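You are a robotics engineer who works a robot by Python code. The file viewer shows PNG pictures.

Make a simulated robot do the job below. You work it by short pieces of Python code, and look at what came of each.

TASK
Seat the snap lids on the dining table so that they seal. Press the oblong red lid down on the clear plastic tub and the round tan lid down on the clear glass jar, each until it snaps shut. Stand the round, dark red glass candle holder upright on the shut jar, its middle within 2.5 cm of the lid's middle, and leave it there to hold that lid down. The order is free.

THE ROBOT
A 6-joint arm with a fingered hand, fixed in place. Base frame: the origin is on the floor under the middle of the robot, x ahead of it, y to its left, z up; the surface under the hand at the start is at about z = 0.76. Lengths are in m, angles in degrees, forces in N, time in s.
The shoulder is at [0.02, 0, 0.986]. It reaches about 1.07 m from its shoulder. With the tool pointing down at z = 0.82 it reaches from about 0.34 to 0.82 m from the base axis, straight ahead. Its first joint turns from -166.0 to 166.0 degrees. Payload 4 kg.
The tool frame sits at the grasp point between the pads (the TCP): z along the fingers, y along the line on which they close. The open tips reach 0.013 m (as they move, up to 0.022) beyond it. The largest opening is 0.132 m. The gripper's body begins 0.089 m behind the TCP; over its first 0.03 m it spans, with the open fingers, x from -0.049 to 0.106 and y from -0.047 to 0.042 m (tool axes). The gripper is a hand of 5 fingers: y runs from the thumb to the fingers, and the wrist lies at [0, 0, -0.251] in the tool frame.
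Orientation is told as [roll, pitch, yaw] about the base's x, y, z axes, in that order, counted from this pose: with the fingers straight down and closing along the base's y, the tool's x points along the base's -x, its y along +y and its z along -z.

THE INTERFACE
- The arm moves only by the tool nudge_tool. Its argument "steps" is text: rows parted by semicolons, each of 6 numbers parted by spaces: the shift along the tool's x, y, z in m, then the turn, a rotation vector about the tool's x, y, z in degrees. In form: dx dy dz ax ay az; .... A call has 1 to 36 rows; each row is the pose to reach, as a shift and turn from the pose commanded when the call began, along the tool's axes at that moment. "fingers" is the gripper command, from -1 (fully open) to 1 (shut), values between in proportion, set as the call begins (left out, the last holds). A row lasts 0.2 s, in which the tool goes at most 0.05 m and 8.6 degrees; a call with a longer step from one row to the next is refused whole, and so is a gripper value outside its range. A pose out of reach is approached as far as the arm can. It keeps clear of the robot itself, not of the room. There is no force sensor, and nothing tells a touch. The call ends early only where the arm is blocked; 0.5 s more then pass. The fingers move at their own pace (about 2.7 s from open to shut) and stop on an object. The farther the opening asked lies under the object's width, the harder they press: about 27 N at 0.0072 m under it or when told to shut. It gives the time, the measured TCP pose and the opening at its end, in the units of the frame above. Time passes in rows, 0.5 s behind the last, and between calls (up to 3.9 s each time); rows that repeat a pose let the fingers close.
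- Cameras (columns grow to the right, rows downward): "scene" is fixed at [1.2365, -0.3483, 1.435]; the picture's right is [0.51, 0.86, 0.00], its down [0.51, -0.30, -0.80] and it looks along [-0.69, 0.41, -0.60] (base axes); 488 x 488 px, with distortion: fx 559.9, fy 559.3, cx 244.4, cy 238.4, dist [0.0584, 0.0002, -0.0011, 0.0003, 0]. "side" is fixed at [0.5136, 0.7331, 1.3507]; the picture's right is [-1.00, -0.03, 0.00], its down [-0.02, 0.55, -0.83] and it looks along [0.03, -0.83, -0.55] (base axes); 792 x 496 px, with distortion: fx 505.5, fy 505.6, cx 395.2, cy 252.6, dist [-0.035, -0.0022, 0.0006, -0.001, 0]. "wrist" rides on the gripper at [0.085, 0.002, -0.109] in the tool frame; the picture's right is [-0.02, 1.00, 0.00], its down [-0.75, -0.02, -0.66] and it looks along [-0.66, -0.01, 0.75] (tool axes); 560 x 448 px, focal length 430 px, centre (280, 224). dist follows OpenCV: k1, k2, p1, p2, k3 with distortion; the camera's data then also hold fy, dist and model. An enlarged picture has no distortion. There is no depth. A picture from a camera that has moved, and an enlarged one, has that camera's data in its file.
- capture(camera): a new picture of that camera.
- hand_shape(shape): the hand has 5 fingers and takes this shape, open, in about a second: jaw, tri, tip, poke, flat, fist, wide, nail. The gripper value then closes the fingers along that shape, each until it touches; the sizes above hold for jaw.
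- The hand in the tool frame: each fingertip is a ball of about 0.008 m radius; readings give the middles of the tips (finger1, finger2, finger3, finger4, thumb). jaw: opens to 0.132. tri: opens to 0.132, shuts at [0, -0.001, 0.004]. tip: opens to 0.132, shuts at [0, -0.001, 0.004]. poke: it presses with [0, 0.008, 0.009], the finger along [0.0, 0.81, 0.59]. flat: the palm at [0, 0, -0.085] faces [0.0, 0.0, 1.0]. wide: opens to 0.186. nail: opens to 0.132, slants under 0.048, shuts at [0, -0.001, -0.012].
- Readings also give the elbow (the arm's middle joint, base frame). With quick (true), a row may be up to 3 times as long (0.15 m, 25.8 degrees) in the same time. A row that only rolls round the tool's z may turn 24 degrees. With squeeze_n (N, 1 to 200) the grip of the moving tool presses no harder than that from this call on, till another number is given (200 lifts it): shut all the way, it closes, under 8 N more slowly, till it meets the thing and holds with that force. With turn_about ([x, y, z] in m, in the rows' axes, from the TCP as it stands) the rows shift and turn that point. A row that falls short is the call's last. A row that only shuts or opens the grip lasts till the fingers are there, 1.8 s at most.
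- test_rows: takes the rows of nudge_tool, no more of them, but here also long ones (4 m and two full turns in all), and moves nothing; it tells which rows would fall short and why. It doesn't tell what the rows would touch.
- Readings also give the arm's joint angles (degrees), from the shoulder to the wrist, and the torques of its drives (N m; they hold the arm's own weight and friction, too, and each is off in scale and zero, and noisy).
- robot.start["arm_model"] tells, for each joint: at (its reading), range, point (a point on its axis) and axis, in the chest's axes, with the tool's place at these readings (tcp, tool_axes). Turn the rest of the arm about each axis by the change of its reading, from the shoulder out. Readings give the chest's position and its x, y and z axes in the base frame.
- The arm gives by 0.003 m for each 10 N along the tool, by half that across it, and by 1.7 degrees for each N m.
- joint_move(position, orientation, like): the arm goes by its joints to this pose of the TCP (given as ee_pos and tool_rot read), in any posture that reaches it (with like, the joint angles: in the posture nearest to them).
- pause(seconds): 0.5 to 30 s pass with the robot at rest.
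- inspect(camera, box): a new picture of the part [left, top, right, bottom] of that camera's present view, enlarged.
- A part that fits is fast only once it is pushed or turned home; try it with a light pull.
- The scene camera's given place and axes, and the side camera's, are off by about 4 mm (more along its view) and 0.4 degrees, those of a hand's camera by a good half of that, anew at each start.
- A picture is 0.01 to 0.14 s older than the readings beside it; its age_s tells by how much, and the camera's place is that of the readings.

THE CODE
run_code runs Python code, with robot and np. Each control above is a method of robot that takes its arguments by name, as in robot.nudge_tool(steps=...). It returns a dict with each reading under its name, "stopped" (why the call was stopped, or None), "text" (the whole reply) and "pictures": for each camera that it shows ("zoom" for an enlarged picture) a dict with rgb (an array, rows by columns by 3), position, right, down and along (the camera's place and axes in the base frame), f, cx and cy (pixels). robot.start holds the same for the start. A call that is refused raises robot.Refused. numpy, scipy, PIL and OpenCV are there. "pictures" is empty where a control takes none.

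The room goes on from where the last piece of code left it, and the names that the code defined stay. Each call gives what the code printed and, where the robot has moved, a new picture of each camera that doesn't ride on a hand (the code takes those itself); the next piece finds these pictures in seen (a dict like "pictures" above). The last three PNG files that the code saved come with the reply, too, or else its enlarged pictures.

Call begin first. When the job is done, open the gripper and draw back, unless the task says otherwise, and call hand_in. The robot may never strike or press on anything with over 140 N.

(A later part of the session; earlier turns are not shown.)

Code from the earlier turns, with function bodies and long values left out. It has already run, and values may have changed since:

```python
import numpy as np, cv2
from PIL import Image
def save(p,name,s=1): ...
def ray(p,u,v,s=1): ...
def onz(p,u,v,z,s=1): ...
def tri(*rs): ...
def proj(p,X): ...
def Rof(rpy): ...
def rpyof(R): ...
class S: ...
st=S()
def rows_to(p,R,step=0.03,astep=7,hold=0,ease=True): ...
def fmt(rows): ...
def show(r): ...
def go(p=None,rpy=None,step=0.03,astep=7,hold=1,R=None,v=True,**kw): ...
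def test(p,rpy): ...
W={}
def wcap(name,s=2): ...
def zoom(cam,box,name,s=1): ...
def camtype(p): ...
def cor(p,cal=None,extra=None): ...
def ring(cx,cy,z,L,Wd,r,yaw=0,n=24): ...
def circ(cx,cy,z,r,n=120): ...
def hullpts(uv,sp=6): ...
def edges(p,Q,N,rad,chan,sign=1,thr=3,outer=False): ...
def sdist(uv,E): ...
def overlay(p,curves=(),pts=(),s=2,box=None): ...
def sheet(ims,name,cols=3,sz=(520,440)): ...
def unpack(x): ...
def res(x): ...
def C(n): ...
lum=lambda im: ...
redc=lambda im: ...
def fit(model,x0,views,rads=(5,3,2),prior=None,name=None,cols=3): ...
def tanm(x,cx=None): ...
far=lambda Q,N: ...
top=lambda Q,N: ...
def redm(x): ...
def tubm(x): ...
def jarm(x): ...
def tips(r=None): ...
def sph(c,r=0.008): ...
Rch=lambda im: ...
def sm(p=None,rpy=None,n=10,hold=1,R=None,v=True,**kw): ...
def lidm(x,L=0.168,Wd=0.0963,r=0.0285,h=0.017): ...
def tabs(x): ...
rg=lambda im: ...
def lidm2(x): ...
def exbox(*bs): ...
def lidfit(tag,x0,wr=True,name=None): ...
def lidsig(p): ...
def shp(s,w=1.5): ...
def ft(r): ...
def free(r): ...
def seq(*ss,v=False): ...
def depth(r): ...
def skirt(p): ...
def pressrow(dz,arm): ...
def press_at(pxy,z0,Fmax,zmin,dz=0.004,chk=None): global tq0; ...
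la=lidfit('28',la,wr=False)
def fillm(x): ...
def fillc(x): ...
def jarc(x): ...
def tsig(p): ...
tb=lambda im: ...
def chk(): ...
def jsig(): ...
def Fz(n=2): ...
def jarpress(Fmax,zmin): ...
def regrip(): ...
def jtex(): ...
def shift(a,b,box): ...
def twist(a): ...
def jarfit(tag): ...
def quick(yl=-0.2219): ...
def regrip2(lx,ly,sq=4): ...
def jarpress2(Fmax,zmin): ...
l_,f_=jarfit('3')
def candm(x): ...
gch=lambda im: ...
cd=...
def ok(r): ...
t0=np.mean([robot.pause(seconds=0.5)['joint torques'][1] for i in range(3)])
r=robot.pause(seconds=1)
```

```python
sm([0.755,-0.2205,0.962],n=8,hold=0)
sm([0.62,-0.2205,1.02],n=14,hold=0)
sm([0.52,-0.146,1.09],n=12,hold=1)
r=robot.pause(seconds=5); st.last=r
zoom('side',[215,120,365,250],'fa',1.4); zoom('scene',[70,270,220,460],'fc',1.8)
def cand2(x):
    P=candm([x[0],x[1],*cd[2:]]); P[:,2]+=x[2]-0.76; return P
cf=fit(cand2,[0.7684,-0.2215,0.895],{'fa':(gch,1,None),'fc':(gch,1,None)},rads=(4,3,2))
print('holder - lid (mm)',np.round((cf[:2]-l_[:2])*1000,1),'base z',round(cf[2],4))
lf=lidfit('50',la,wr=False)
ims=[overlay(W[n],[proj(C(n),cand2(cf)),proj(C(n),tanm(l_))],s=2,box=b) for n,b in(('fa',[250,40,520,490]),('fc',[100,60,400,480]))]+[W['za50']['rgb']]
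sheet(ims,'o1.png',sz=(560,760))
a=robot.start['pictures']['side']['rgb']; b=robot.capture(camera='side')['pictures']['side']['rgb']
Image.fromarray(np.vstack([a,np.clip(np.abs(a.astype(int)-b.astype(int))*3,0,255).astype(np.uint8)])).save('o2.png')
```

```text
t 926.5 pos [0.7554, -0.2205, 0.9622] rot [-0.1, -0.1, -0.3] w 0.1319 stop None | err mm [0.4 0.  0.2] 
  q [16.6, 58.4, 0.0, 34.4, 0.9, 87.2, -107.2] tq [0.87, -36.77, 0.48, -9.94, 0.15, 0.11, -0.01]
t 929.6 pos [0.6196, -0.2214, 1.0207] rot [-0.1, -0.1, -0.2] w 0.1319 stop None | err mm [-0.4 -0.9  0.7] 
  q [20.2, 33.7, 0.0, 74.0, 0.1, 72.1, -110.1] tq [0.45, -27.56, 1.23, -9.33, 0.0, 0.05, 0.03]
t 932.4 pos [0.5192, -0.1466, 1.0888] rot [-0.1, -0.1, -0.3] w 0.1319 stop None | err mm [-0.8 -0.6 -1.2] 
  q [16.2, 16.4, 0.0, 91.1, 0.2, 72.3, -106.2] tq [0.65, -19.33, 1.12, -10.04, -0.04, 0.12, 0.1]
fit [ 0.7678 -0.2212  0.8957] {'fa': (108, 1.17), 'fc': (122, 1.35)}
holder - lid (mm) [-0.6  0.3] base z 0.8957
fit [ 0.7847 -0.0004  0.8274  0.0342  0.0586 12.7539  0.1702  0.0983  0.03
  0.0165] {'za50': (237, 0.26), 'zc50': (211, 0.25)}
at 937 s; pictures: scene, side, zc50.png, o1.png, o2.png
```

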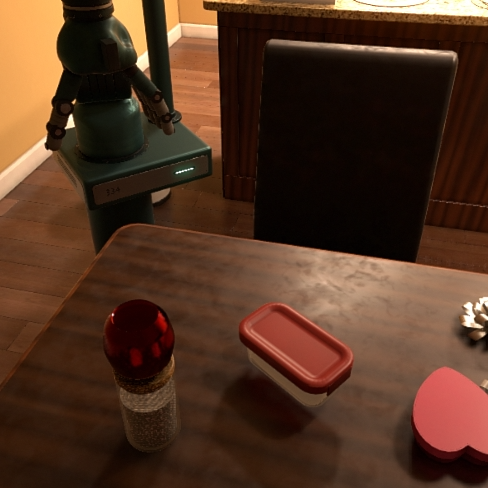

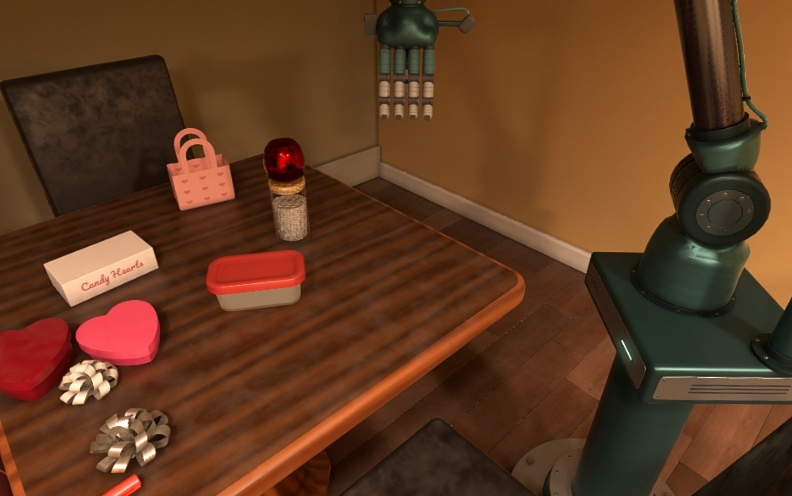

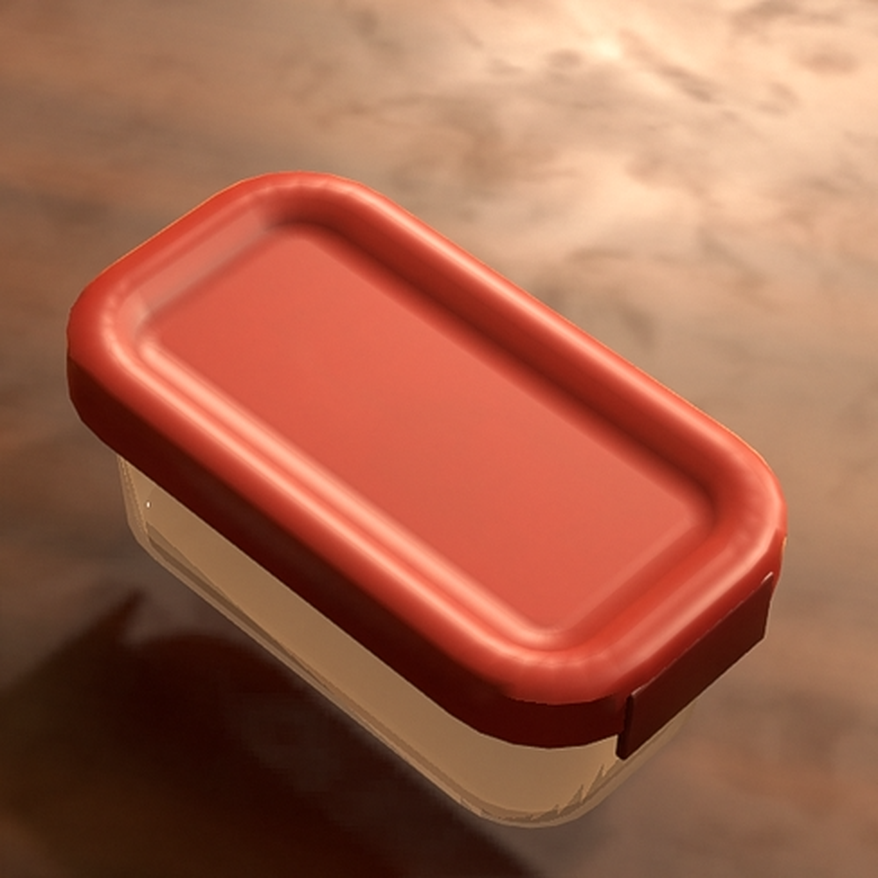

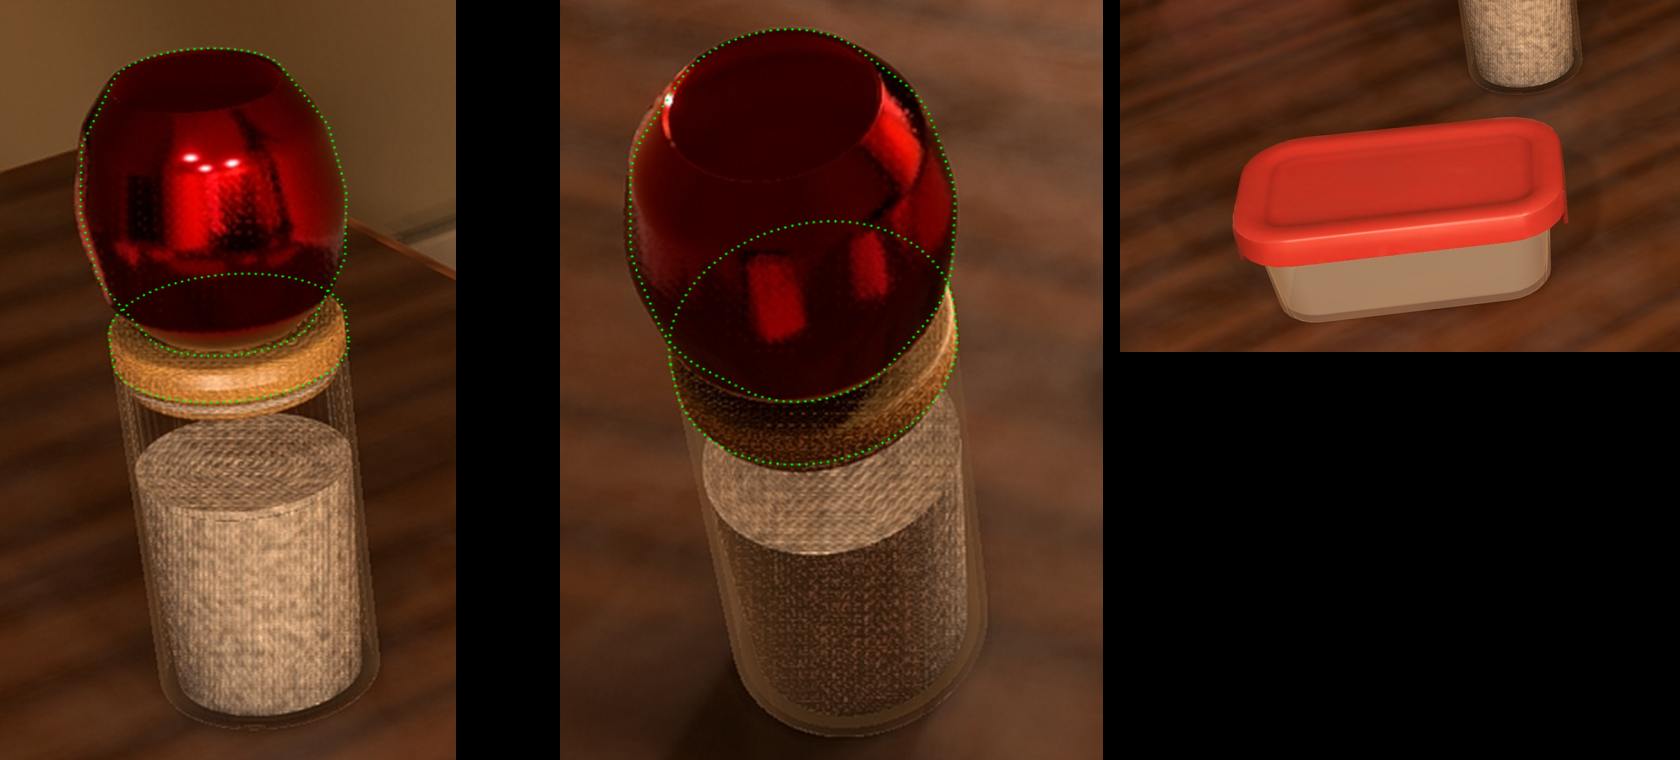

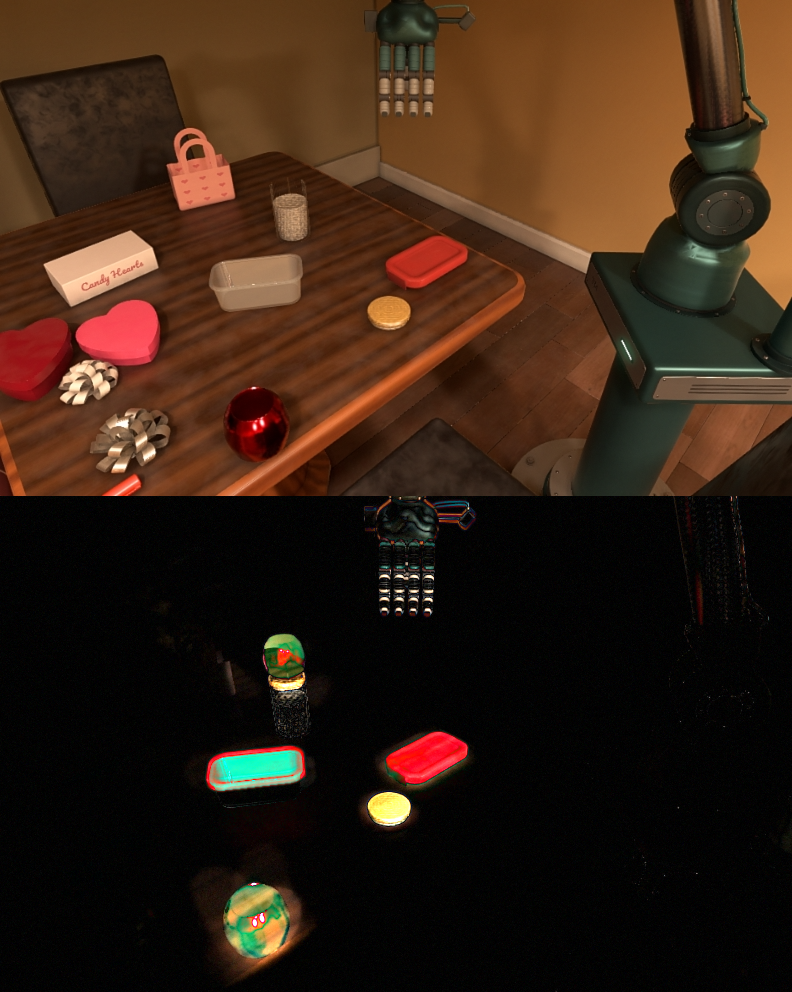

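Request:
hand_in()

```text
Handed in.
```

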